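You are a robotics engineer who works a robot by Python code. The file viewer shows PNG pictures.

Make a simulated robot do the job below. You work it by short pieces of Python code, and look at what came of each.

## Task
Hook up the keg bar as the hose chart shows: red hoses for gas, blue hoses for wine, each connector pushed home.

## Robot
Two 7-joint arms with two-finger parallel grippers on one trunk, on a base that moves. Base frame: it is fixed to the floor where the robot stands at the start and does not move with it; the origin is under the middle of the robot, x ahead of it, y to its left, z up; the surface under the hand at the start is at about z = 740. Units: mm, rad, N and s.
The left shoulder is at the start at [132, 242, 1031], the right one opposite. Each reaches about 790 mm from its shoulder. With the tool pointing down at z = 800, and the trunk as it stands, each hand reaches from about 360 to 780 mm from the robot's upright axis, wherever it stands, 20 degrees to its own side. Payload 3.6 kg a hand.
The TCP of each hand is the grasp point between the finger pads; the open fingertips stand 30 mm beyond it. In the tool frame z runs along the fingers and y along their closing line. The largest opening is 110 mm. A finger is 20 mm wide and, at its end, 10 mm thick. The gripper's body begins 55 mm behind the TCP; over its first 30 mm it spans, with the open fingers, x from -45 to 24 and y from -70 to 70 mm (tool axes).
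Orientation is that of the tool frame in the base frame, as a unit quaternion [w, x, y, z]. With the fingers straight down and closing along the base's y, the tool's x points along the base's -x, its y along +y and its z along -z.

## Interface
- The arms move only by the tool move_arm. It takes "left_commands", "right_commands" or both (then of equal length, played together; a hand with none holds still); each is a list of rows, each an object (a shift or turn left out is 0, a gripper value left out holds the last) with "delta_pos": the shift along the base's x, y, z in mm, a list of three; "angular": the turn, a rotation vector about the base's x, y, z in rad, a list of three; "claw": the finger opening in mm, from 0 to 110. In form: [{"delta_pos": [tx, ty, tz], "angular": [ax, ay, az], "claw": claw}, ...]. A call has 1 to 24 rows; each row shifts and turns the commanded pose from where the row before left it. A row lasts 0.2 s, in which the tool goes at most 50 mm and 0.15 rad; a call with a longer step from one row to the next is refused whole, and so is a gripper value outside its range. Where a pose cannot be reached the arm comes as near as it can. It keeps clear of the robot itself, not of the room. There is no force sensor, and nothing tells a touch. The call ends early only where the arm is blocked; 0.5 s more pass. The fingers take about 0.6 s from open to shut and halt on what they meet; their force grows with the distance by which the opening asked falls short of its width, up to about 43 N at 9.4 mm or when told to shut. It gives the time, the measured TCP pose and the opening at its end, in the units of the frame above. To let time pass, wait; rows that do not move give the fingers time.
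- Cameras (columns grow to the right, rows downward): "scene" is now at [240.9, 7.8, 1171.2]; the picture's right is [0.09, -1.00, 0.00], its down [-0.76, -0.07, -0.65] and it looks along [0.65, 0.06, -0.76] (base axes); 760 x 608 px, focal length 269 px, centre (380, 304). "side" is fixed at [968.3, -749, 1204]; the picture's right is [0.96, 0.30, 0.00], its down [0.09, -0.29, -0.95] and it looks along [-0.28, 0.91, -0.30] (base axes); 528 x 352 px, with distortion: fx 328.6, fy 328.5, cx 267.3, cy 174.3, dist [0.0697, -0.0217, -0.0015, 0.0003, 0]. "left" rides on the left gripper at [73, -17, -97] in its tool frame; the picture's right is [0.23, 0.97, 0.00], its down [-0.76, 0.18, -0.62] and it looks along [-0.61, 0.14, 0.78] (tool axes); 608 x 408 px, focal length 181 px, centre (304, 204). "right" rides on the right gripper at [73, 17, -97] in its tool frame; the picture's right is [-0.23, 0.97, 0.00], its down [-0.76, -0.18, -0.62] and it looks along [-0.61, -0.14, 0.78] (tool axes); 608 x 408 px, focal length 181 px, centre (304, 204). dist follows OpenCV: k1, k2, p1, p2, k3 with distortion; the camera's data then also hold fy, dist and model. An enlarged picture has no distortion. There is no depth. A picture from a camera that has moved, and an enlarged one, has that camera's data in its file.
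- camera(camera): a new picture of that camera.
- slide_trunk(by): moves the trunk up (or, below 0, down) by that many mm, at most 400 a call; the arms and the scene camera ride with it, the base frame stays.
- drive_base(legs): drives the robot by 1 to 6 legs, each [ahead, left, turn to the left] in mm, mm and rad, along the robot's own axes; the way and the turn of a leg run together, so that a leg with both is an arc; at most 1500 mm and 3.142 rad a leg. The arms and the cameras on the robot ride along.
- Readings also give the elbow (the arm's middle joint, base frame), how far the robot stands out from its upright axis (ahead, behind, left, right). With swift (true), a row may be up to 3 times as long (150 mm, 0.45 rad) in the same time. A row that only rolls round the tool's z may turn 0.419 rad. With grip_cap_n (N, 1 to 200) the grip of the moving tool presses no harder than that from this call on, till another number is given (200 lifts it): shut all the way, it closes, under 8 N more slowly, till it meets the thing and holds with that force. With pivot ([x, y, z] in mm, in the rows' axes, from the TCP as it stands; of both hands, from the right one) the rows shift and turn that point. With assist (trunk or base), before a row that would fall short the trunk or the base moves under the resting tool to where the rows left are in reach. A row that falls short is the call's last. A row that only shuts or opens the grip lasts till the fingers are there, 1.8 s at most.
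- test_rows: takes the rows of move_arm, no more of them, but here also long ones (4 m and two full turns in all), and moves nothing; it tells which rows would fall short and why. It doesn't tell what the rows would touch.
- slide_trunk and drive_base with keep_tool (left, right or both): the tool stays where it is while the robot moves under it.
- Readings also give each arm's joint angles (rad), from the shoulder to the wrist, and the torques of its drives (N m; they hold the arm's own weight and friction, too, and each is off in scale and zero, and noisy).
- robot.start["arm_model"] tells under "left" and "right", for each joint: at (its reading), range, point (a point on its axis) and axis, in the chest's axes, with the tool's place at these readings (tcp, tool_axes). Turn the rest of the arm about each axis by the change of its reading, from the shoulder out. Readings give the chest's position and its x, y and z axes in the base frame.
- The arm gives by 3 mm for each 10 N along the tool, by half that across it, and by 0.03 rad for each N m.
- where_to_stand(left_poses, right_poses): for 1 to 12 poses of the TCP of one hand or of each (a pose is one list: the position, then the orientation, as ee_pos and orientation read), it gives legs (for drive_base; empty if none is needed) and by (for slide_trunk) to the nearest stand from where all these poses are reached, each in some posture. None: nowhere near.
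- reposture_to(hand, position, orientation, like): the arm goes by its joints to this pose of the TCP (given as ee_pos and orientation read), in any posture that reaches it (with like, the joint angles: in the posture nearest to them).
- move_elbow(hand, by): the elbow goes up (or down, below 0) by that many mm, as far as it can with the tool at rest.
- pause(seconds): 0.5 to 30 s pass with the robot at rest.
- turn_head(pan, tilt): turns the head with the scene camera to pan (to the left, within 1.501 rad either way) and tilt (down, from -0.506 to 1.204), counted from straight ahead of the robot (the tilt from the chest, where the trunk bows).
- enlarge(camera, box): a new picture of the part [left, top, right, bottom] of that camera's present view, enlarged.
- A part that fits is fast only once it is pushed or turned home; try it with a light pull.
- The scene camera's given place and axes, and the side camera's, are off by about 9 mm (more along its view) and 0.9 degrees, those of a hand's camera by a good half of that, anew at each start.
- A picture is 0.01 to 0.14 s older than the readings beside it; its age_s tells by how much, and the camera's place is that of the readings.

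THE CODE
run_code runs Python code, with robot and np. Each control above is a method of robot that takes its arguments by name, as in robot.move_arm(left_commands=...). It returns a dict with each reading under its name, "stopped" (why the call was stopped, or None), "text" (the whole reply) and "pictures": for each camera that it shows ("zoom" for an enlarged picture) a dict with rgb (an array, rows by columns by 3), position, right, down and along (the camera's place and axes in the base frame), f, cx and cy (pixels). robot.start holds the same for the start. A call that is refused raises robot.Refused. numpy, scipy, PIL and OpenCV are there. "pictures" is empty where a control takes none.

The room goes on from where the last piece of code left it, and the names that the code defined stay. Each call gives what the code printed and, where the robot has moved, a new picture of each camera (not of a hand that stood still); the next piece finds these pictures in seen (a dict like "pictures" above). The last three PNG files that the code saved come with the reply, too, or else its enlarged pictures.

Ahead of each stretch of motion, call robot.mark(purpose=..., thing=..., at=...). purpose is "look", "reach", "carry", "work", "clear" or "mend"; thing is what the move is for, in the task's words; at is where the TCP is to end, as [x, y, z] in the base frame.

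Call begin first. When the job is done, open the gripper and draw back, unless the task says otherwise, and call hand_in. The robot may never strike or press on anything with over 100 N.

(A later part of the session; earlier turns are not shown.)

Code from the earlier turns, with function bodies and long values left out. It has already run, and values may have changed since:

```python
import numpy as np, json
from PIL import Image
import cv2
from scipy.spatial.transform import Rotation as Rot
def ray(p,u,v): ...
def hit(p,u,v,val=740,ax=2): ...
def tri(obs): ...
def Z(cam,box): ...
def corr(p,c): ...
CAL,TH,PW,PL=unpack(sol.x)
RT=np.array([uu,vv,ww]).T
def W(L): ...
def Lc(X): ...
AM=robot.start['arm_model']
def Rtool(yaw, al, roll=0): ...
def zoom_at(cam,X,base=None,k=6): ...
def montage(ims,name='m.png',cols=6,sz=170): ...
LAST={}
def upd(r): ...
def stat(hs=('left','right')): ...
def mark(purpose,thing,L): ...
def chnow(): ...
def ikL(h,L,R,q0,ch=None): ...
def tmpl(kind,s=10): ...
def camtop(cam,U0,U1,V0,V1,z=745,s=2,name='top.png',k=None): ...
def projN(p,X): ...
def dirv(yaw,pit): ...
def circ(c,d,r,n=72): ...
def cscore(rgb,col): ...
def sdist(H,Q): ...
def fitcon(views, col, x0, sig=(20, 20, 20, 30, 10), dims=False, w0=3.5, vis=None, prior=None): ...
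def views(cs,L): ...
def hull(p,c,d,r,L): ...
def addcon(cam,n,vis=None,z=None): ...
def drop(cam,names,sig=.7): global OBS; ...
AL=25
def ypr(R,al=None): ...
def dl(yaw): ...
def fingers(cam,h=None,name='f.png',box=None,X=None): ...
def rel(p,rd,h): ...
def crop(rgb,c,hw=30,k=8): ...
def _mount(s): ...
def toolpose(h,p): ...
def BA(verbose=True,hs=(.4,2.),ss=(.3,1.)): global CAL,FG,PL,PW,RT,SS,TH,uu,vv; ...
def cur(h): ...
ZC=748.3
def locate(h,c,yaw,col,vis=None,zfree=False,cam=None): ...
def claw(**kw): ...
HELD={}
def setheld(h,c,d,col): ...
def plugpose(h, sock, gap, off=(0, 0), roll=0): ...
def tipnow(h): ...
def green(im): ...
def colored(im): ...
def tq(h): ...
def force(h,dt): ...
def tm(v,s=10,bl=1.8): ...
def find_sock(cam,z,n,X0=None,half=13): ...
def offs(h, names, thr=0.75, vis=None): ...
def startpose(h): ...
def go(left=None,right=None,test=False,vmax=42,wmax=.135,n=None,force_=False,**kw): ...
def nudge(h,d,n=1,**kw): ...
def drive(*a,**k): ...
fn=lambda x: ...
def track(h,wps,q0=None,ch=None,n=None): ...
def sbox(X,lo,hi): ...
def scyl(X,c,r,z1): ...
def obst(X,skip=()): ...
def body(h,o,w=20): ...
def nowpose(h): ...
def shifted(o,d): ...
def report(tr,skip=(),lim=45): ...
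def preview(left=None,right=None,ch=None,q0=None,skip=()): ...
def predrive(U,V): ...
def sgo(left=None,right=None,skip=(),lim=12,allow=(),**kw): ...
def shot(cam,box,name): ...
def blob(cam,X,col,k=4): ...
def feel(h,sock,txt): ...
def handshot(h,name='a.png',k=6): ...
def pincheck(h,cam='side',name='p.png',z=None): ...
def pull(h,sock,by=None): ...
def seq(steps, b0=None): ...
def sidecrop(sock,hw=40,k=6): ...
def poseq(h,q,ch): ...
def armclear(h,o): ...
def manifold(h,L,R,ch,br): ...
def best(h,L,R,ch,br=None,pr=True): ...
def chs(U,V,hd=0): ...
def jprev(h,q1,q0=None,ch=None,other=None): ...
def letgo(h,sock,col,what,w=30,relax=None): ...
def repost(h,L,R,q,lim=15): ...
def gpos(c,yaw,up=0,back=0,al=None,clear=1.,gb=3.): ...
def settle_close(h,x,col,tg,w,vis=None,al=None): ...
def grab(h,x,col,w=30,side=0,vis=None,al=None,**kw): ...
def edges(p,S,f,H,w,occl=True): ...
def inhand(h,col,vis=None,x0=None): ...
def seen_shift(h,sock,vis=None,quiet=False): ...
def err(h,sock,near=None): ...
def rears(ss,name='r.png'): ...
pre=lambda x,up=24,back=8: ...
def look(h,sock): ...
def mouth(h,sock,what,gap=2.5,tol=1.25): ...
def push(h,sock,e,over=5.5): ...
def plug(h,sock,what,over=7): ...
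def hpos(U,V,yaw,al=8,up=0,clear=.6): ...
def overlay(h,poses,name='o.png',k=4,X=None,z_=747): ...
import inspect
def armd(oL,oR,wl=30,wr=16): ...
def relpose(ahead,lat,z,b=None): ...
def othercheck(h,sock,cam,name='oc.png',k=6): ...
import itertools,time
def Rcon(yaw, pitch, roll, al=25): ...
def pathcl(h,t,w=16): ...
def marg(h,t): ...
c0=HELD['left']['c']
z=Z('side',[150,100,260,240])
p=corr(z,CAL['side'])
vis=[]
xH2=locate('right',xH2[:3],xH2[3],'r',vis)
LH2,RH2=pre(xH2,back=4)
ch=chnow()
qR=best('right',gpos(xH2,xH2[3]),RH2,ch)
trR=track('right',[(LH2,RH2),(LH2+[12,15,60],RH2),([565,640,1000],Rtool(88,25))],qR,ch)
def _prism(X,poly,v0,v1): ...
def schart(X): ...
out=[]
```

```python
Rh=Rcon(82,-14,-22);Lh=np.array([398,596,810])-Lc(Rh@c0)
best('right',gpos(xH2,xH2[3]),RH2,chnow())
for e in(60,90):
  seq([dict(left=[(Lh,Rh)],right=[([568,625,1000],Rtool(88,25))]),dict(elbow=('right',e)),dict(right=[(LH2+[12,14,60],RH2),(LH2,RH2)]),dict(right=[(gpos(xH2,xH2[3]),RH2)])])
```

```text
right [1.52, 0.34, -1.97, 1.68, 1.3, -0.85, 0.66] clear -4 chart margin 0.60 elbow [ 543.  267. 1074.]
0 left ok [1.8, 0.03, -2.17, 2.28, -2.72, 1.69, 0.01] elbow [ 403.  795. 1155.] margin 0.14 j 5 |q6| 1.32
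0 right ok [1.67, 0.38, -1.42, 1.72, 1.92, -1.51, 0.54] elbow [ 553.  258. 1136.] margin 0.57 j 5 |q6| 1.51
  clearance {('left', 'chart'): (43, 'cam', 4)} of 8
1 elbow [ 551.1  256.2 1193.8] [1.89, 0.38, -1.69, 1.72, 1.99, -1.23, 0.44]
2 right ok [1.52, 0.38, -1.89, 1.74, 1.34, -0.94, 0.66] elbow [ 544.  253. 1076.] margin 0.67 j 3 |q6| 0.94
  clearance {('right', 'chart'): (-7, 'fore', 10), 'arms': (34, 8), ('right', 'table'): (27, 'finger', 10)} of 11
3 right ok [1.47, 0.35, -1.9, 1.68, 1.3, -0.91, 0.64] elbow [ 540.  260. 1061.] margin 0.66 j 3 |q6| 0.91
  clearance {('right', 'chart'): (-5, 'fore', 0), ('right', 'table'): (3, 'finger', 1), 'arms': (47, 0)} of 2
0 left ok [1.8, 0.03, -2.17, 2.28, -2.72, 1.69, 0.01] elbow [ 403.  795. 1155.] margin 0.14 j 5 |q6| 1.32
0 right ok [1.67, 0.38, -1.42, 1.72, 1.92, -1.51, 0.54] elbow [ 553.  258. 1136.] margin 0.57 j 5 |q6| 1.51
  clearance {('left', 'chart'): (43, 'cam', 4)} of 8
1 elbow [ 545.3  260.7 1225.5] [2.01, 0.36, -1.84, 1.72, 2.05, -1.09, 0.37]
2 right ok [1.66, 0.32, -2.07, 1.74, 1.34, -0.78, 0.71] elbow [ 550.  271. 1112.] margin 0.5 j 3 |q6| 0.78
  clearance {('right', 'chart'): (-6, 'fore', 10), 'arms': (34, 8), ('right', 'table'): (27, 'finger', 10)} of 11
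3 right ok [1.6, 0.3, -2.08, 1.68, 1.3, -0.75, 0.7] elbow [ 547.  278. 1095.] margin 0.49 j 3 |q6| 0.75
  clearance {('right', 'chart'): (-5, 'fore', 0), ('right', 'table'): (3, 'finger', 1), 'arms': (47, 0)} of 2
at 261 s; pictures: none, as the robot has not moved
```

```python
YH=103;x2=xH2.copy();x2[3]=YH;LH2,RH2=pre(x2,back=4)
best('right',gpos(x2,YH),RH2,chnow())
for e in(70,):
  seq([dict(left=[(Lh,Rh)],right=[([578,625,1000],Rtool(100,25))]),dict(elbow=('right',e)),dict(right=[(LH2+[12,10,60],RH2),(LH2,RH2)]),dict(right=[(gpos(x2,YH),RH2)])])
  seq([dict(right=[([578,625,1000],Rtool(100,25))]),dict(elbow=('right',e)),dict(right=[(LH2+[12,10,60],RH2),(LH2,RH2)]),dict(right=[(gpos(x2,YH),RH2)])])
```

```text
right [1.78, 0.16, -2.35, 1.56, 1.91, -0.43, -0.18] clear 20 chart margin 0.22 elbow [ 547.  317. 1144.]
0 left ok [1.8, 0.03, -2.17, 2.28, -2.72, 1.69, 0.01] elbow [ 403.  795. 1155.] margin 0.14 j 5 |q6| 1.32
0 right ok [1.63, 0.36, -1.36, 1.62, 2.03, -1.57, 0.25] elbow [ 552.  263. 1126.] margin 0.56 j 5 |q6| 1.57
  clearance {('left', 'chart'): (43, 'cam', 4)} of 8
1 elbow [ 551.   260.  1194.2] [1.9, 0.37, -1.71, 1.62, 2.15, -1.24, 0.09]
2 right ok [1.51, 0.38, -1.86, 1.62, 1.67, -0.92, -0.0] elbow [ 544.  254. 1076.] margin 0.71 j 3 |q6| 0.92
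  clearance {'arms': (47, 10), ('right', 'chart'): (18, 'fore', 10), ('right', 'table'): (27, 'finger', 10)} of 11
3 right ok [1.46, 0.35, -1.87, 1.56, 1.64, -0.89, -0.03] elbow [ 539.  262. 1061.] margin 0.7 j 3 |q6| 0.89
  clearance {('right', 'chart'): (12, 'fore', 1), ('right', 'table'): (3, 'finger', 1), 'arms': (51, 0)} of 2
0 right ok [1.63, 0.36, -1.36, 1.62, 2.03, -1.57, 0.25] elbow [ 552.  263. 1126.] margin 0.56 j 5 |q6| 1.57
  clearance {} of 8
1 elbow [ 551.   260.  1194.2] [1.9, 0.37, -1.71, 1.62, 2.15, -1.24, 0.09]
2 right ok [1.51, 0.38, -1.86, 1.62, 1.67, -0.92, -0.0] elbow [ 544.  254. 1076.] margin 0.71 j 3 |q6| 0.92
  clearance {'arms': (10, 10), ('right', 'chart'): (18, 'fore', 10), ('right', 'table'): (27, 'finger', 10)} of 11
3 right ok [1.46, 0.35, -1.87, 1.56, 1.64, -0.89, -0.03] elbow [ 539.  262. 1061.] margin 0.7 j 3 |q6| 0.89
  clearance {('right', 'chart'): (12, 'fore', 1), ('right', 'table'): (3, 'finger', 1), 'arms': (12, 0)} of 2
at 261 s; pictures: none, as the robot has not moved
```

```python
YH=105;x2=xH2.copy();x2[3]=YH;LH2,RH2=pre(x2,back=4)
Rh=Rcon(86,-22,-20);Lh=np.array([405,596,803])-Lc(Rh@c0)
mark('reach','red hose for GAS IN',gpos(x2,YH))
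sgo(left=[(Lh,Rh)],right=[([580,625,1000],Rtool(102,25),38)])
upd(robot.move_elbow(hand='right',by=90));stat()
vis=[];xH2=locate('right',xH2[:3],xH2[3],'r',vis);print(xH2,locate('left',xH2[:3],xH2[3],'r',vis));montage(vis,cols=4,sz=250)
x2=xH2.copy();x2[3]=YH;LH2,RH2=pre(x2,back=4)
seq([dict(right=[(LH2+[12,10,60],RH2),(LH2,RH2)]),dict(right=[(gpos(x2,YH),RH2)])])
```

```text
clearance {('left', 'chart'): (42, 'cam', 7)} of 8
left tcp [395.4 591.8 831. ] yaw/pitch/roll [ 86.4 -21.9 -18.2] w 14.4 elbow [ 387.3  839.  1141. ] q [1.75, 0.18, -2.12, 2.26, -2.7, 1.57, 0.02]
right tcp [ 580.4  624.2 1000.4] yaw/pitch/roll [102.    0.1  -0. ] w 37.9 elbow [ 545.3  265.8 1215. ] q [1.98, 0.35, -1.83, 1.6, 2.25, -1.14, -0.03]
base [ 89.8 460.7  16.9] chest [ 152.   480.5 1157.1] t 264.3 stopped None
[538.3 619.  748.3  82.1   0. ] [538.3 619.  748.3  82.1   0. ]
0 right ok [1.62, 0.34, -2.0, 1.61, 1.76, -0.79, -0.09] elbow [ 550.  267. 1103.] margin 0.56 j 3 |q6| 0.79
  clearance {('left', 'chart'): (40, 'cam', 0), 'arms': (31, 10), ('right', 'chart'): (23, 'fore', 10), ('right', 'table'): (27, 'finger', 10)} of 11
1 right ok [1.56, 0.31, -2.01, 1.54, 1.73, -0.76, -0.12] elbow [ 546.  275. 1086.] margin 0.55 j 3 |q6| 0.76
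  clearance {('left', 'chart'): (40, 'cam', 0), ('right', 'chart'): (19, 'fore', 1), ('right', 'table'): (3, 'finger', 1), 'arms': (35, 0)} of 2
at 264 s; pictures: scene, right, left, side, m.png
```

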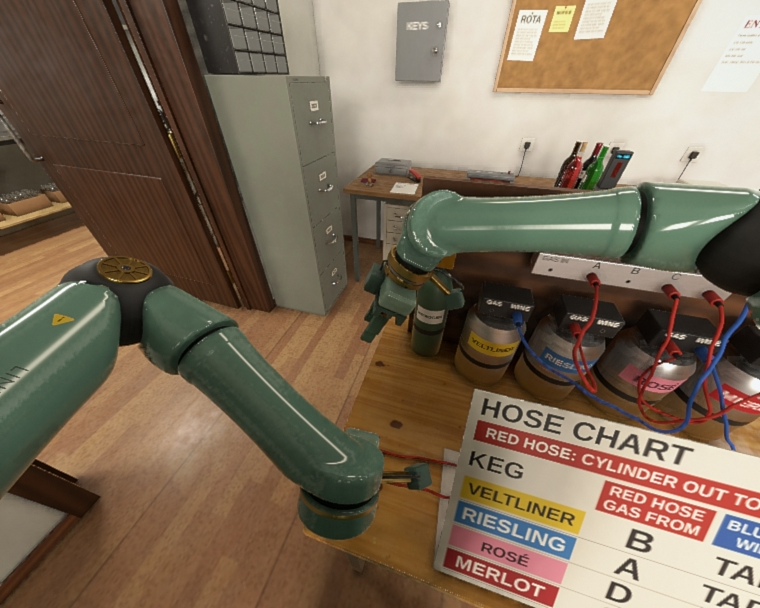

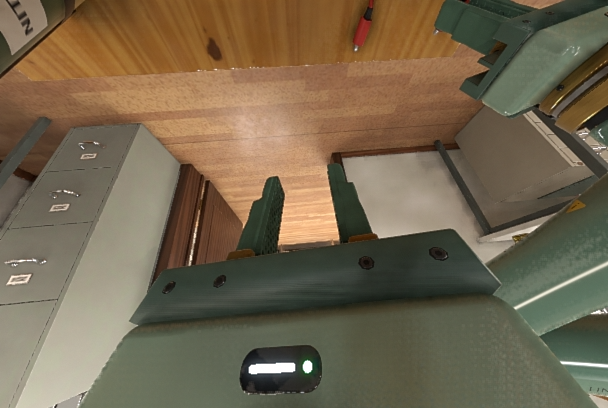

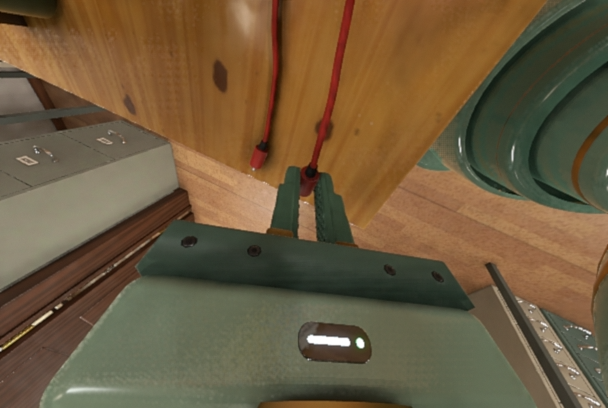

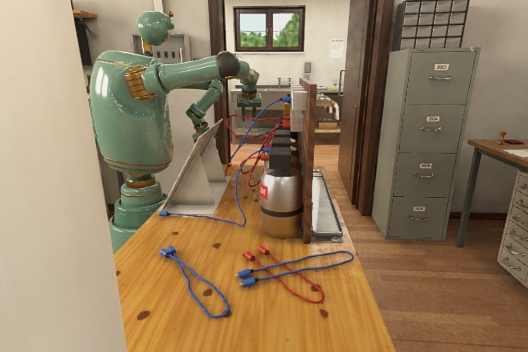

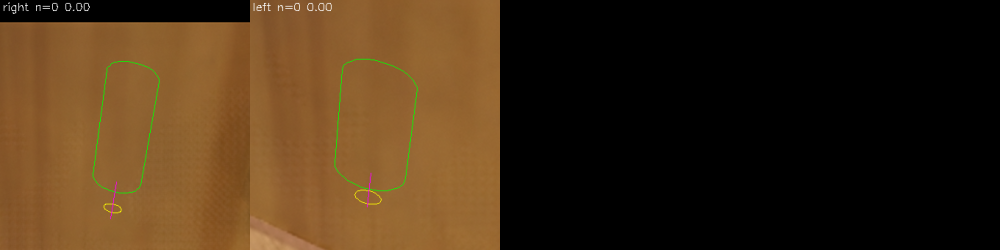

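```python
def at(cam,u,v,z=ZC): return Lc(hit(corr(robot.camera(camera=cam)['pictures'][cam],CAL[cam]),u,v,z))
a=at('right',363,33);print(a,at('left',260,158))
vis=[];xH2=locate('right',a,84,'r',vis);print(xH2,locate('left',xH2[:3],xH2[3],'r',vis));montage(vis,cols=4,sz=250)
shot('left',[150,0,450,200],'l.png');
```

```text
[476.9 628.5 748.3] [474.8 628.  748.3]
[478.9 626.9 748.3  79.2  -0. ] [476.9 627.7 748.3  78.8  -0. ]
at 264 s; pictures: m.png, l.png
```

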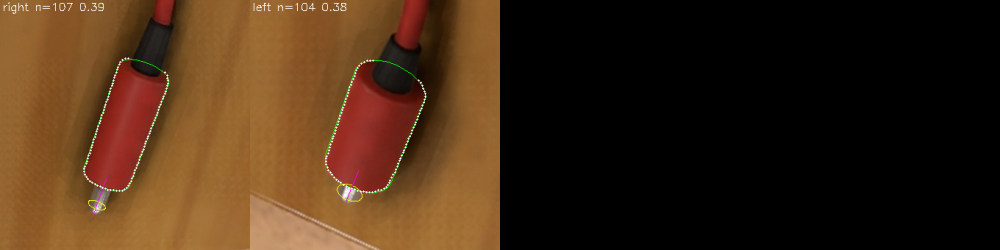

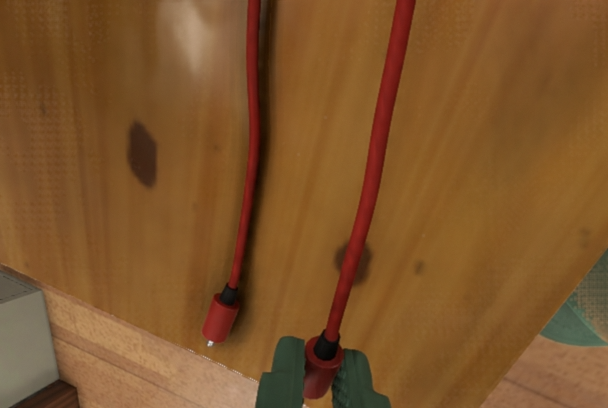

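```python
wl=[([420,640,860],Rcon(86,-10,-12)),([490,680,980],Rcon(70,0,0)),([570,690,1130],Rcon(40,5,0)),([610,670,1270],Rcon(20,10,0))]
wr=[([600,520,1100],Rtool(80,25)),([590,400,1160],Rtool(50,25)),([570,330,1170],Rtool(30,25)),([560,310,1170],Rtool(20,25))]
seq([dict(left=wl,right=wr)])
```

```text
0 left ok [2.62, 0.21, -1.92, 1.4, -1.76, 1.63, -2.48] elbow [ 286.  815. 1386.] margin 0.25 j 5 |q6| 1.57
0 right ok [2.97, 1.13, -2.21, 2.26, 2.4, -1.71, 1.48] elbow [ 387.   15. 1292.] margin 0.0 j 1 |q6| 1.14
  clearance {('left', 'chart'): (40, 'cam', 0), 'arms': (70, 10)} of 27
at 264 s; pictures: none, as the robot has not moved
```

```python
wr=[([600,530,1080],Rtool(85,25)),([610,440,1130],Rtool(60,25)),([615,400,1135],Rtool(50,25))]
mark('mend','red hose for cylinder OUT',wl[-1][0])
sgo(left=wl,right=wr,vmax=36);stat()
shot('side',[150,0,330,200],'s.png');
```

```text
clearance {('left', 'chart'): (40, 'cam', 0), 'arms': (44, 10)} of 27
left tcp [ 609.9  668.9 1269.3] yaw/pitch/roll [20.   9.8 -0.2] w 14.4 elbow [ 287.8  815.5 1383.3] q [2.62, 0.21, -1.92, 1.39, -1.75, 1.63, -2.48]
right tcp [ 614.7  403.  1134.6] yaw/pitch/roll [50.   0.1 -0.2] w 37.9 elbow [ 450.9   72.6 1301.6] q [2.6, 0.93, -2.09, 2.03, 2.28, -1.35, 0.81]
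base [ 89.7 460.6  16.9] chest [ 151.4  480.4 1157.3] t 268.5 stopped None
at 270 s; pictures: scene, right, left, side, s.png
```

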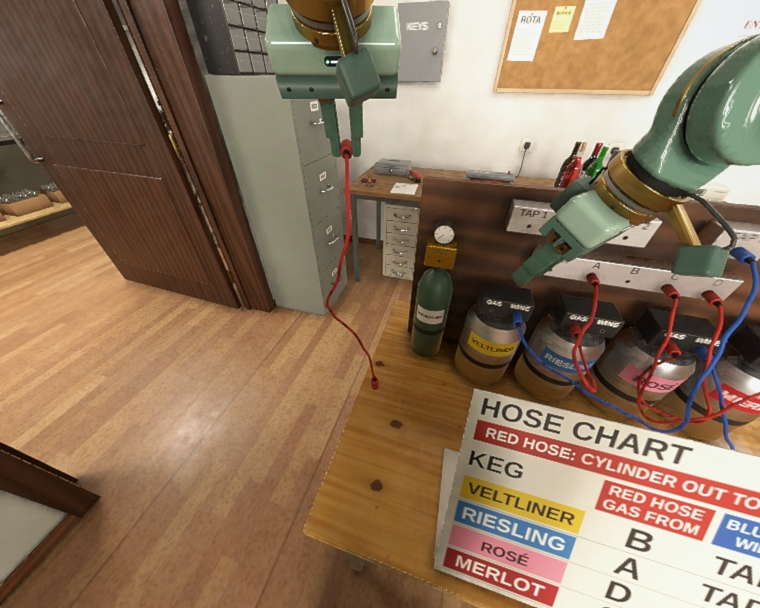

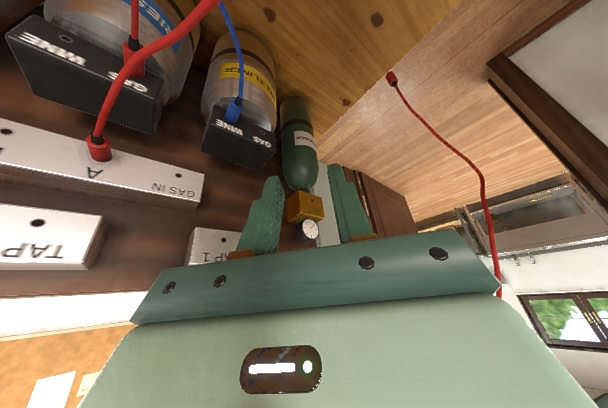

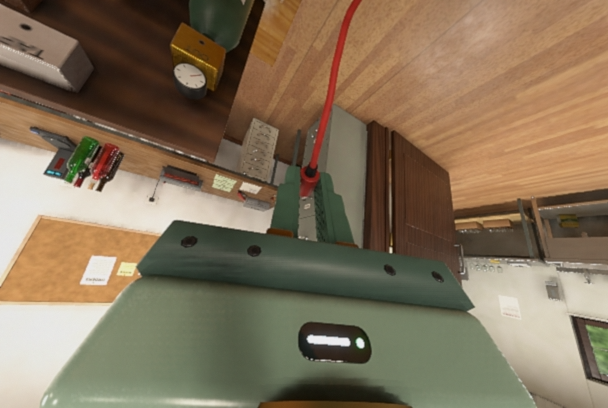

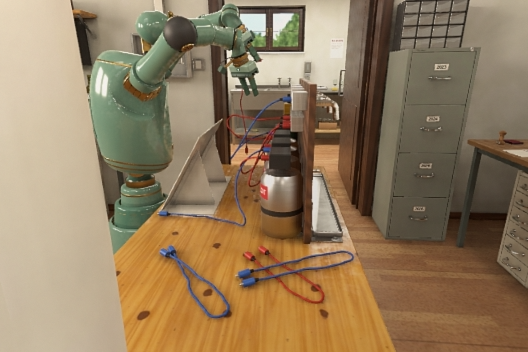

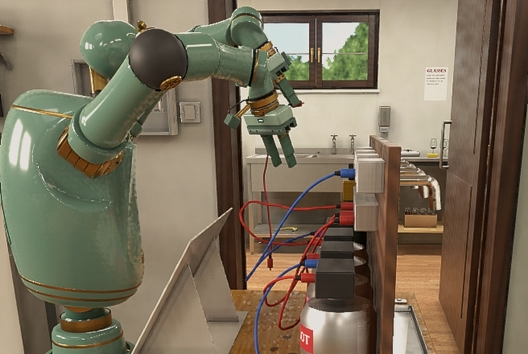

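```python
def pc(cam): return corr(robot.camera(camera=cam)['pictures'][cam],CAL[cam])
def tri2(obs):
    A=np.zeros((3,3));b=np.zeros(3)
    for cam,u,v in obs:
        o,d=ray(pc(cam),u,v);d=d/np.linalg.norm(d);M=np.eye(3)-np.outer(d,d);A+=M;b+=M@o
    return Lc(np.linalg.solve(A,b))
a=tri2([('scene',375,384),('right',392,78)]);print(a)
for i in range(3):
    vis=[];xd=fitcon(views(['scene','right','side'],a),'r',np.r_[a,-20,-80],sig=(20,20,20,90,20),vis=vis,w0=5);print(xd)
montage(vis,cols=4,sz=300)
```

```text
[566.5 619.8 828.1]
[562.6 618.8 827.4 -63.1 -75.4]
[562.6 618.9 827.4 -63.1 -75.4]
[562.5 618.8 827.4 -59.2 -75.2]
at 272 s; pictures: m.png
```

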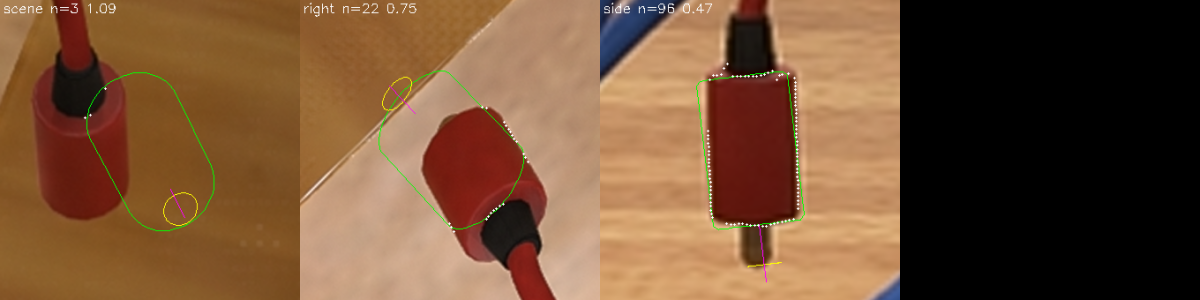

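```python
def redblob(cam,L,col='r',k=6):
    z=zoom_at(cam,W(L),k=k);p=corr(z,CAL[cam]);im=z['rgb'].astype(float)
    m=((im[...,0]>1.9*im[...,1])&(im[...,0]>1.9*im[...,2])) if col=='r' else (im[...,2]>1.5*im[...,0])
    dt=cv2.distanceTransform(m.astype(np.uint8),cv2.DIST_L2,5);yy,xx=np.nonzero(dt>.75*dt.max());return p,xx.mean(),yy.mean(),z
for i in range(8):
    p,u,v,z=redblob('scene',[562,628,828]);print(Lc(hit(p,u,v,828)),z.get('age_s'),z.get('time'))
Image.fromarray(z['rgb']).save('z.png')
```

```text
[556.3 628.7 828. ] 0.053 None
[556.2 628.7 828. ] 0.053 None
[556.2 628.7 828. ] 0.053 None
[556.2 628.7 828. ] 0.053 None
[556.2 628.7 828. ] 0.053 None
[556.2 628.8 828. ] 0.053 None
[556.3 628.7 828. ] 0.053 None
[556.2 628.7 828. ] 0.053 None
at 272 s; pictures: z.png
```

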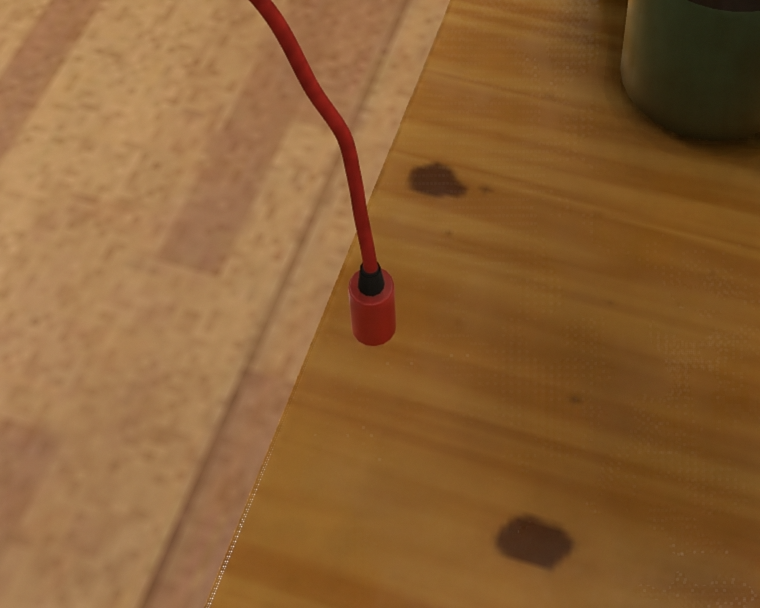

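```python
vis=[];xd=fitcon(views(['scene','right','side'],[558,629,828]),'r',[558,629,828,-20,-86],sig=(20,20,20,180,20),vis=vis,w0=6);print(xd);montage(vis,cols=4,sz=300)
cR=np.array([-2.5,0,27.5]);ch=chnow()
for Cc in([560,630,1060],[500,640,1060],[600,600,1080],[500,680,1000]):
  for ph in(45,70,95,120):
    Rr=Rcon(ph+180,-90,0);L=np.array(Cc)-Lc(Rr@cR);t=track('right',[(L-dl(ph)*70+[0,0,30],Rr),(L,Rr)])
    print(Cc,ph,all(a['ok'] for a in t),t[-1]['q'].round(2).tolist(),pathcl('right',t,40),marg('right',t),'q6min',np.abs([a['q'][5] for a in t]).min().round(2),t[-1]['el'].round())
```

```text
[561.8 631.1 826.7 -14.9 -89.3]
[560, 630, 1060] 45 False [2.05, 0.42, -1.85, 2.3, 0.91, -1.48, -0.97] (71, 'chart') (np.float64(0.0), 4) q6min 1.36 [ 543.  241. 1234.]
[560, 630, 1060] 70 True [2.53, 0.37, -2.44, 2.23, 2.79, 0.57, 2.31] (73, 'chart') (np.float64(0.0), 3) q6min 0.02 [ 485.  231. 1348.]
[560, 630, 1060] 95 True [2.15, 0.66, -2.07, 1.97, 2.83, -0.21, 2.14] (75, 'chart') (np.float64(0.0), 5) q6min 0.21 [ 526.  164. 1244.]
[560, 630, 1060] 120 True [1.61, 0.58, -1.37, 1.57, 2.69, -1.15, 2.39] (32, 'cyl') (np.float64(0.0), 5) q6min 1.15 [ 546.  195. 1121.]
[500, 640, 1060] 45 False [1.33, 0.23, -1.26, 2.39, 1.03, -2.18, -1.2] (-4, 'chart') (np.float64(0.0), 4) q6min 1.36 [ 528.  295. 1038.]
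[500, 640, 1060] 70 False [2.73, 0.08, -2.52, 2.38, 2.64, 0.84, 2.6] (77, 'chart') (np.float64(0.0), 3) q6min 0.01 [ 426.  305. 1401.]
[500, 640, 1060] 95 True [2.26, 0.58, -2.15, 2.16, 2.83, 0.04, 2.1] (79, 'chart') (np.float64(0.0), 5) q6min 0.0 [ 520.  181. 1274.]
[500, 640, 1060] 120 True [1.76, 0.61, -1.59, 1.81, 2.69, -0.84, 2.33] (75, 'chart') (np.float64(0.0), 5) q6min 0.84 [ 546.  185. 1157.]
[600, 600, 1080] 45 False [2.15, 0.57, -1.91, 2.28, 0.88, -1.25, -1.11] (84, 'chart') (np.float64(0.0), 4) q6min 1.25 [ 530.  192. 1254.]
[600, 600, 1080] 70 False [2.53, 0.54, -2.43, 2.16, 2.84, 0.34, 2.26] (92, 'chart') (np.float64(0.0), 3) q6min 0.02 [ 485.  179. 1334.]
[600, 600, 1080] 95 True [2.1, 0.76, -1.96, 1.86, 2.79, -0.45, 2.25] (71, 'tap') (np.float64(0.0), 5) q6min 0.45 [ 521.  137. 1228.]
[600, 600, 1080] 120 True [1.47, 0.55, -1.06, 1.43, 2.66, -1.48, 2.55] (15, 'cyl') (np.float64(0.0), 5) q6min 1.36 [ 543.  200. 1092.]
[500, 680, 1000] 45 True [2.36, -0.13, -2.21, 2.23, 0.89, -1.46, -0.3] (65, 'chart') (np.float64(0.01), 4) q6min 1.35 [ 472.  391. 1316.]
[500, 680, 1000] 70 True [2.37, 0.09, -2.37, 2.24, 2.79, 0.94, 2.19] (36, 'chart') (np.float64(0.0), 3) q6min 0.01 [ 498.  324. 1318.]
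[500, 680, 1000] 95 True [2.05, 0.45, -2.11, 2.04, 2.85, 0.14, 1.92] (29, 'chart') (np.float64(0.0), 5) q6min 0.01 [ 544.  228. 1226.]
[500, 680, 1000] 120 True [1.72, 0.47, -1.73, 1.68, 2.76, -0.72, 2.11] (57, 'chart') (np.float64(0.0), 5) q6min 0.72 [ 552.  228. 1143.]
at 272 s; pictures: m.png
```

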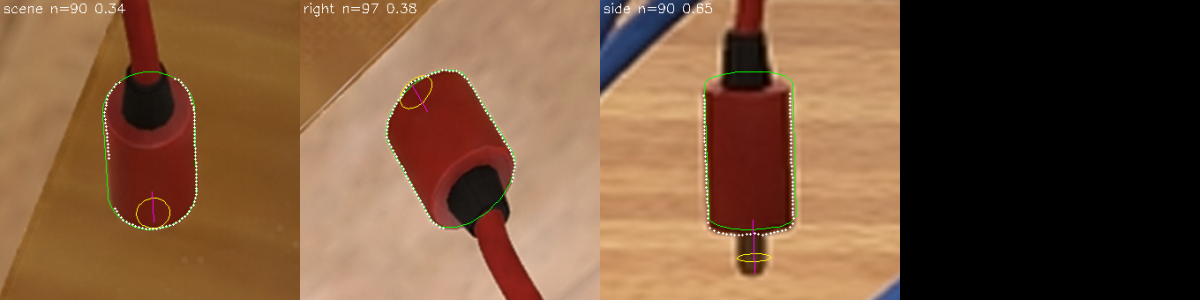

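```python
for Cc,ph in(([520,660,1000],120),([520,660,1000],130),([500,680,990],125),([540,680,990],120)):
    Rr=Rcon(ph+180,-90,0);L=np.array(Cc)-Lc(Rr@cR);print(Cc,ph,end=' ');best('right',L,Rr,ch)
    t=track('right',[(L-dl(ph)*70+[0,0,30],Rr),(L,Rr)]);print([a['q'][4].round(2).item() for a in t[::2]],t[-1]['q'].round(2).tolist(),pathcl('right',t,40),t[-1]['el'].round())
for L,yaw,pit in(([545,690,1440],20,45),([545,690,1440],10,55),([560,700,1440],20,35)):
    t=track('left',[(L,Rcon(yaw,pit,0))]);print(L,yaw,pit,all(a['ok'] for a in t),t[-1]['q'].round(2).tolist(),marg('left',t),t[-1]['el'].round())
```

```text
[520, 660, 1000] 120 right [2.11, 0.36, -2.28, 1.66, -2.58, -0.75, 1.38] clear 93 cyl margin 0.28 elbow [ 541.  254. 1242.]
[2.33, 2.42, 2.51, 2.6, 2.68, 2.77, 2.85, 2.86, 2.86, 2.86, 2.86, 2.86, 2.86, 2.86, 2.86, 2.86, 2.86, 2.8, 2.74] [1.67, 0.53, -1.66, 1.66, 2.74, -0.82, 2.14] (57, 'chart') [ 550.  211. 1131.]
[520, 660, 1000] 130 right [2.09, 0.27, -2.31, 1.48, -2.53, -1.05, 1.45] clear 64 cyl margin 0.25 elbow [ 541.  282. 1238.]
[2.33, 2.43, 2.53, 2.62, 2.72, 2.82, 2.86, 2.86, 2.86, 2.86, 2.86, 2.86, 2.86, 2.86, 2.86, 2.86, 2.83, 2.75] [1.5, 0.43, -1.4, 1.48, 2.71, -1.23, 2.25] (37, 'cyl') [ 546.  238. 1087.]
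[500, 680, 990] 125 right [2.06, 0.28, -2.25, 1.59, -2.6, -0.81, 1.4] clear 98 cyl margin 0.27 elbow [ 543.  280. 1231.]
[2.33, 2.42, 2.51, 2.6, 2.68, 2.77, 2.85, 2.86, 2.86, 2.86, 2.86, 2.86, 2.86, 2.86, 2.86, 2.86, 2.86, 2.8, 2.74] [1.63, 0.44, -1.63, 1.59, 2.74, -0.9, 2.13] (64, 'cyl') [ 551.  238. 1117.]
[540, 680, 990] 120 right [2.05, 0.29, -2.27, 1.51, -2.58, -0.82, 1.42] clear 72 cyl margin 0.29 elbow [ 544.  277. 1227.]
[2.33, 2.41, 2.5, 2.59, 2.68, 2.77, 2.85, 2.86, 2.86, 2.86, 2.86, 2.86, 2.86, 2.86, 2.86, 2.86, 2.86, 2.81, 2.75] [1.63, 0.45, -1.62, 1.51, 2.75, -0.9, 2.12] (42, 'cyl') [ 551.  236. 1117.]
[545, 690, 1440] 20 45 True [2.97, 0.36, -1.91, 1.62, -2.05, 1.52, -2.3] (np.float64(0.0), 1) [ 182.  831. 1434.]
[545, 690, 1440] 10 55 True [2.92, 0.5, -1.86, 1.81, -2.22, 1.32, -2.16] (np.float64(0.05), 1) [ 176.  873. 1415.]
[560, 700, 1440] 20 35 True [2.92, 0.31, -1.91, 1.41, -1.9, 1.6, -2.52] (np.float64(0.05), 1) [ 201.  821. 1432.]
at 272 s; pictures: none, as the robot has not moved
```

```python
def jway(h,q1,n=5,q0=None,ch=None):
    q0=np.array(LAST[h+'_joint angles']) if q0 is None else q0;ch=ch or chnow();w=[]
    for t in np.linspace(0,1,n+1)[1:]:
        o=poseq(h,q0+t*(np.array(q1)-q0),ch);w.append((o['P'],RT@o['R']))
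    return w
ph=122;Rr=Rcon(ph+180,-90,0);Cc=np.array([520,670,995.]);Lg=Cc-Lc(Rr@cR);Lp=Lg-dl(ph)*75+[0,0,25]
q1,ok=ikL('right',Lp,Rr,np.array([1.55,0.6,-1.4,1.65,2.62,-1.2,2.25]));print(q1.round(2).tolist(),ok)
wr=jway('right',q1);print([w[0].round() for w in wr],Lp, np.abs(wr[-1][1]-Rr).max())
wr[-1]=(Lp,Rr,40)
wl=[([552,700,1445],Rcon(20,38,0))]
seq([dict(left=wl,right=wr)])
```

```text
[1.52, 0.63, -1.37, 1.58, 2.72, -1.19, 2.29] True
[array([ 608.,  444., 1110.]), array([ 598.,  486., 1087.]), array([ 586.,  525., 1067.]), array([ 576.,  559., 1050.]), array([ 572.,  586., 1034.])] [ 572.4  586.2 1033.9] 3.2614184802381985e-05
0 left ok [2.94, 0.34, -1.91, 1.47, -1.93, 1.58, -2.47] elbow [ 192.  826. 1433.] margin 0.02 j 1 |q6| 1.58
0 right ok [1.66, 0.64, -1.58, 1.58, 2.86, -1.1, 2.14] elbow [ 543.  177. 1131.] margin 0.0 j 5 |q6| 1.01
  clearance {} of 34
at 272 s; pictures: none, as the robot has not moved
```

```python
mark('reach','red hose for GAS IN',Lg)
sgo(left=wl,vmax=24,wmax=.07)
repost('right',Lp,Rr,q1);stat()
shot('side',[150,0,330,200],'s.png');
```

```text
clearance {} of 10
tcp path [[613.0, 402.0, 1134.0], [608.0, 438.0, 1114.0], [600.0, 473.0, 1094.0], [591.0, 507.0, 1077.0], [582.0, 538.0, 1061.0], [575.0, 565.0, 1047.0], [572.0, 586.0, 1034.0]]
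clearance {} of 25
left tcp [ 552.6  697.3 1445.4] yaw/pitch/roll [19.7 37.9  0.2] w 14.4 elbow [ 212.3  840.  1417.3] q [2.83, 0.36, -1.74, 1.47, -2.12, 1.73, -2.54]
right tcp [ 573.2  586.1 1033.7] yaw/pitch/roll [-162.6  -89.9   -0.1] w 37.9 elbow [ 536.8  182.1 1098.9] q [1.51, 0.62, -1.35, 1.58, 2.7, -1.2, 2.3]
base [ 89.7 460.6  16.9] chest [ 150.3  480.7 1158.4] t 276.6 stopped None
at 277 s; pictures: scene, right, left, side, s.png
```

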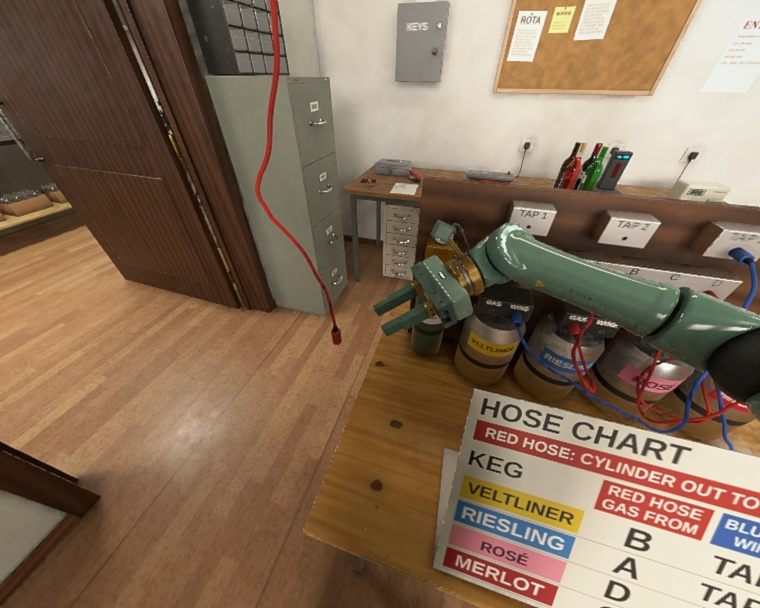

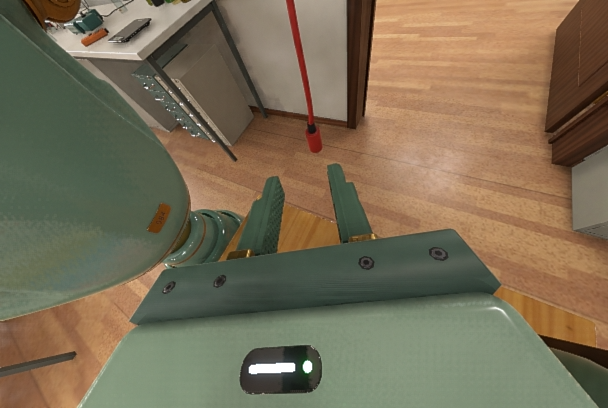

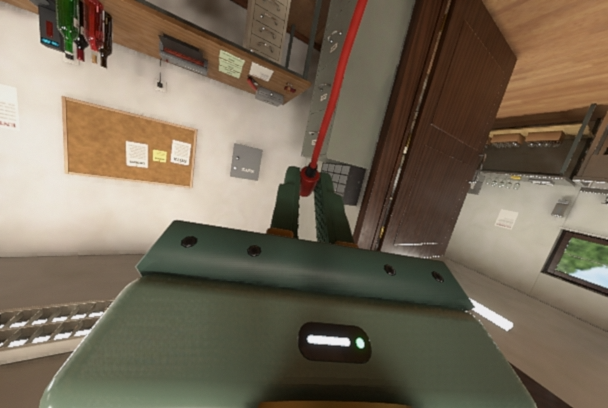

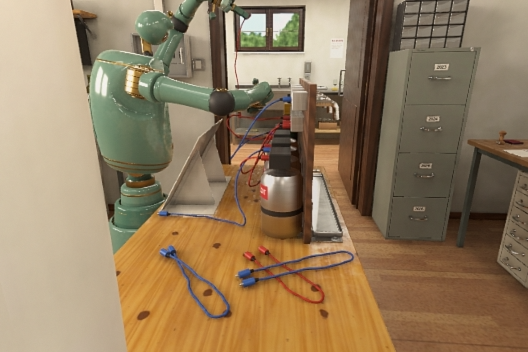

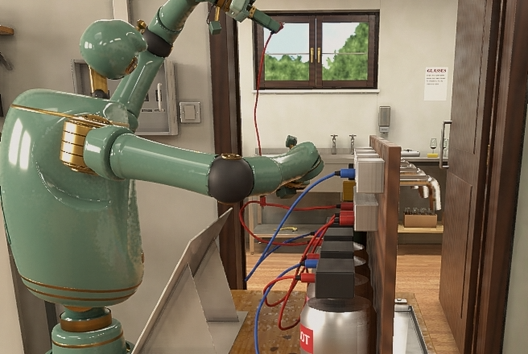

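```python
def hang(a,col='r',cams_=('scene','right'),vis=None):
    a=Lc(tri([redblob(c,a,col)[:3] for c in cams_])[0])
    return fitcon(views(list(cams_),a),col,np.r_[a,0,-88],sig=(20,20,20,180,10),vis=vis,w0=4)
a=tri2([('scene',337,337),('right',315,141)]);print(a)
vis=[];xd=hang(a,vis=vis);print(LAST['time'],xd)
upd(robot.pause(seconds=.5));xd2=hang(a,vis=vis);print(LAST['time'],xd2)
montage(vis,cols=4,sz=300)
```

```text
[532.2 674.6 990.9]
276.6 [531.7 675.  992.7 -17.6 -89.9]
277.3 [531.9 675.2 992.8  -2.6 -89.9]
at 277 s; pictures: scene, side, m.png
```

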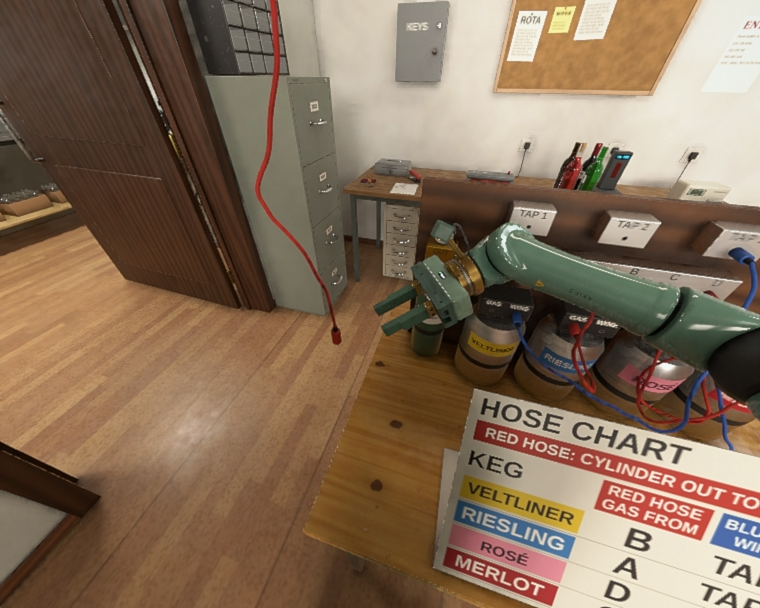

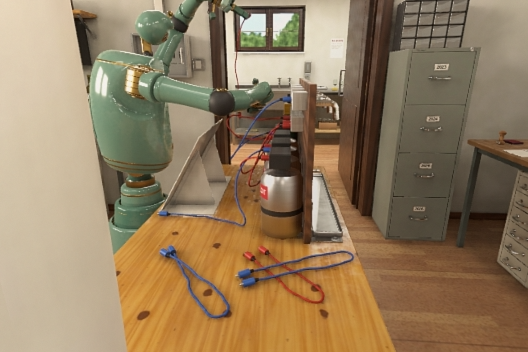

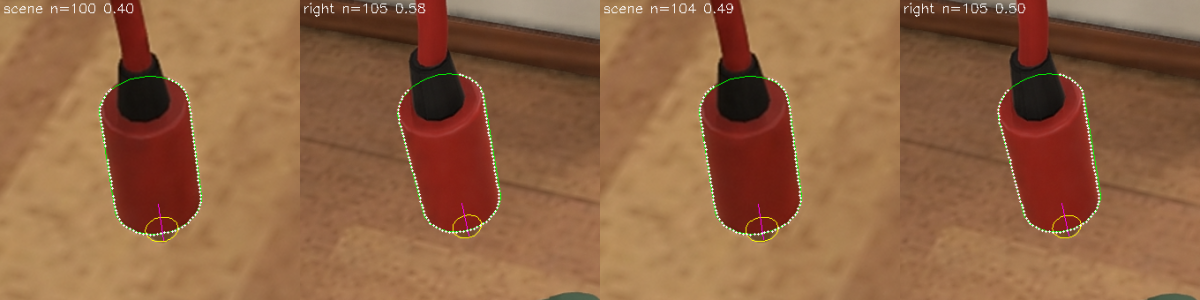

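```python
def airgrab(h,xd,Rr,col,w=36,c=np.array([-3.5,0,26.3]),vis=None,cam2='scene',**kw):
    Lg=xd[:3]-Lc(Rr@c);zt=RT.T@Rr[:,2]
    sgo(**{h:[(Lg-zt*22,Rr,w),(Lg,Rr,w)]},vmax=26,**kw)
    x=fitcon(views([cam2,h] if cam2 else [h],xd[:3]),col,np.r_[xd[:3],0,-89],sig=(5,5,5,180,2),vis=vis,w0=3);P,R=cur(h);cc=R.T@(W(x[:3])-P);print('seen',x,'in tool',cc)
    if np.abs(cc-c)[[0,2]].max()>2.5: nudge(h,Lc(R@((cc-c)*[1,0,1])));P,R=cur(h);cc=R.T@(W(x[:3])-P);print('now',cc)
    claw(**{h:0});cc[1]=0;a=np.radians(AL)
    IH=inhand(h,col,vis,(cc,np.array([-np.cos(a),0,np.sin(a)])));setheld(h,*IH,col);H=HELD[h]
    print('width',LAST[h+'_gripper_width'],'front clearance %.1f'%(H['c']@H['d']+13-np.array([-10,0,30])@H['d']))
vis=[];airgrab('right',xd2,Rr,'r',vis=vis);montage(vis,cols=4,sz=300);stat()
```

```text
clearance {('right', 'chart'): (37, 'upper', 4)} of 5
seen [ 532.7  675.9  995.3 -198.3  -88.3] in tool [-2.1 -0.  24.3]
right in hand [-1.81, 0.02, 24.58] tilt 25.5 skew 0.7
width 14.4 front clearance 3.3
left tcp [ 552.6  697.4 1445.5] yaw/pitch/roll [19.7 37.9  0.2] w 14.4 elbow [ 212.3  840.  1417.3] q [2.83, 0.36, -1.74, 1.47, -2.12, 1.73, -2.54]
right tcp [ 543.   655.1 1006.4] yaw/pitch/roll [-117.   -89.8   -0.2] w 14.4 elbow [ 542.7  235.2 1078.4] q [1.46, 0.44, -1.37, 1.52, 2.54, -1.07, 2.32]
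base [ 89.7 460.7  16.9] chest [ 150.3  480.8 1158.2] t 279.3 stopped None
at 279 s; pictures: scene, right, side, m.png
```

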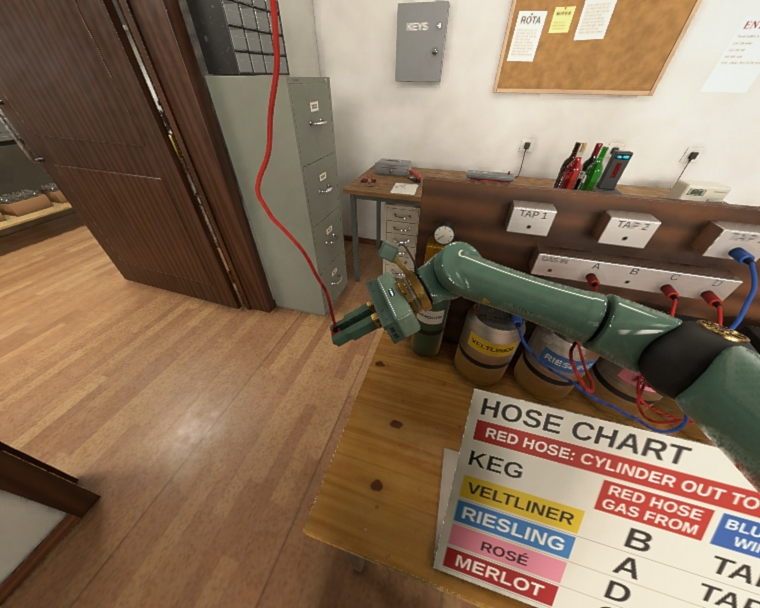

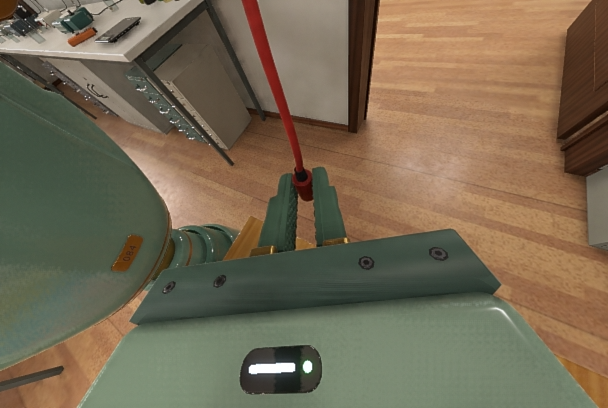

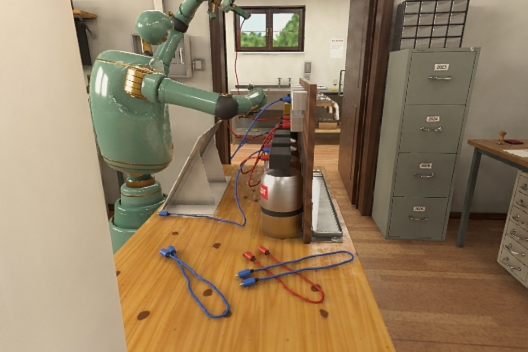

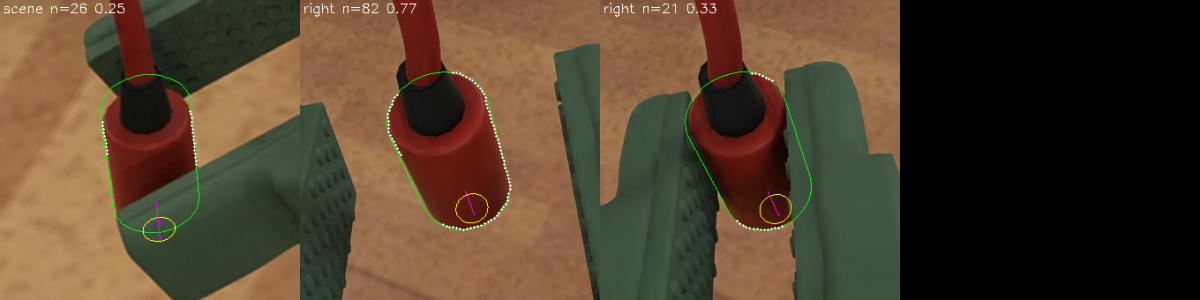

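```python
from scipy.spatial.transform import Slerp
def Rmid(Ra,Rb,t): return Slerp([0,1],Rot.from_matrix([Ra,Rb]))(t).as_matrix()
Lo,Ro=plugpose('left','OUT',14);Li,Ri=plugpose('right','IN',14);print(Lo,Li)
wl=[([600,720,1280],Rcon(15,15,0)),([655,640,1150],Rcon(5,0,0)),(Lo+[-18,15,18],Ro),(Lo,Ro)]
wr=[([580,570,1060],Rmid(Rr,Ri,.35)),([635,440,1115],Rmid(Rr,Ri,.8)),([685,345,1115],Ri)]
seq([dict(left=wl,right=wr,skip=('OUT',)),dict(left=[(Lo+[26,0,0],Ro)],skip=('OUT',)),dict(right=[(Li,Ri),(Li+[24,0,0],Ri)],skip=('IN',))])
tl=track('left',wl);n=max(len(tl),len(track('right',wr)));tl=track('left',wl,None,None,n);tr_=track('right',wr,None,None,n)
print([int(np.linalg.norm(a['P']-b['P'])) for a,b in zip(tl,tr_)])
```

```text
[ 699.6  539.2 1058.4] [ 728.1  329.6 1057.5]
0 left ok [2.04, -0.16, -1.79, 0.99, -1.93, 1.45, -2.68] elbow [ 401.  729. 1236.] margin 0.17 j 1 |q6| 1.45
0 right ok [2.01, 0.95, -1.48, 1.9, 2.08, -2.05, 1.9] elbow [ 497.   86. 1211.] margin 0.31 j 5 |q6| 1.12
  clearance {('right', 'chart'): (42, 'upper', 0), 'arms': (29, 21), ('left', 'cyl'): (32, 'finger', 26)} of 27
1 left ok [2.0, -0.26, -1.79, 0.74, -1.9, 1.46, -2.84] elbow [ 403.  698. 1222.] margin 0.14 j 2 |q6| 1.45
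  clearance {('left', 'cyl'): (6, 'finger', 1), 'arms': (59, 0)} of 2
2 right ok [1.82, 0.92, -1.43, 1.68, 1.84, -1.86, 1.63] elbow [ 508.   96. 1174.] margin 0.64 j 4 |q6| 1.86
  clearance {('left', 'cyl'): (6, 'finger', 4), 'arms': (60, 0), ('right', 'man'): (5, 'finger', 4), ('right', 'keg'): (33, 'finger', 4), ('right', 'tap'): (10, 'body', 4), ('right', 'plugs'): (40, 'finger', 4), ('right', 'panel'): (39, 'finger', 4)} of 5
[419, 398, 378, 359, 340, 322, 305, 290, 276, 264, 250, 237, 225, 214, 204, 196, 189, 183, 179, 174, 169, 170, 173, 178, 183, 192, 202]
at 279 s; pictures: none, as the robot has not moved
```

```python
wl=[([600,725,1280],Rcon(15,15,0)),([655,660,1150],Rcon(5,0,0)),(Lo+[-18,25,18],Ro),(Lo,Ro)]
mark('carry','red hose to cylinder OUT',Lo)
sgo(left=wl,right=wr,skip=('OUT',),vmax=36)
IH=look('left','OUT');stat();othercheck('left','OUT','right')
```

```text
clearance {('right', 'chart'): (42, 'upper', 0), 'arms': (38, 21), ('left', 'cyl'): (32, 'finger', 26)} of 27
left in hand [-2.34, -0.08, 28.79] tilt 24.9 skew 0.0
  (OUT 0.60); VelG 0.94 [-0.2 -0.3]; T1 0.98 [0.  0.4]; IN 0.98 [-0.3  0.2] -> [-0.3  0.1  0.2]
tip - socket [-13.9   1.1   1.7]
px/mm 10.67098150775536
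left tcp [ 699.4  540.2 1060.4] yaw/pitch/roll [ 0.3 -0.  -0. ] w 14.4 elbow [ 400.3  728.5 1239.9] q [2.05, -0.16, -1.81, 0.99, -1.9, 1.44, -2.68]
right tcp [ 685.7  344.3 1114.9] yaw/pitch/roll [0.2 0.5 0. ] w 14.3 elbow [ 497.9   83.7 1215.8] q [2.03, 0.95, -1.5, 1.9, 2.08, -2.03, 1.89]
base [ 89.7 460.6  16.9] chest [ 150.3  480.6 1158.2] t 283.6 stopped None
at 284 s; pictures: scene, right, left, side, m.png, p.png, oc.png
```

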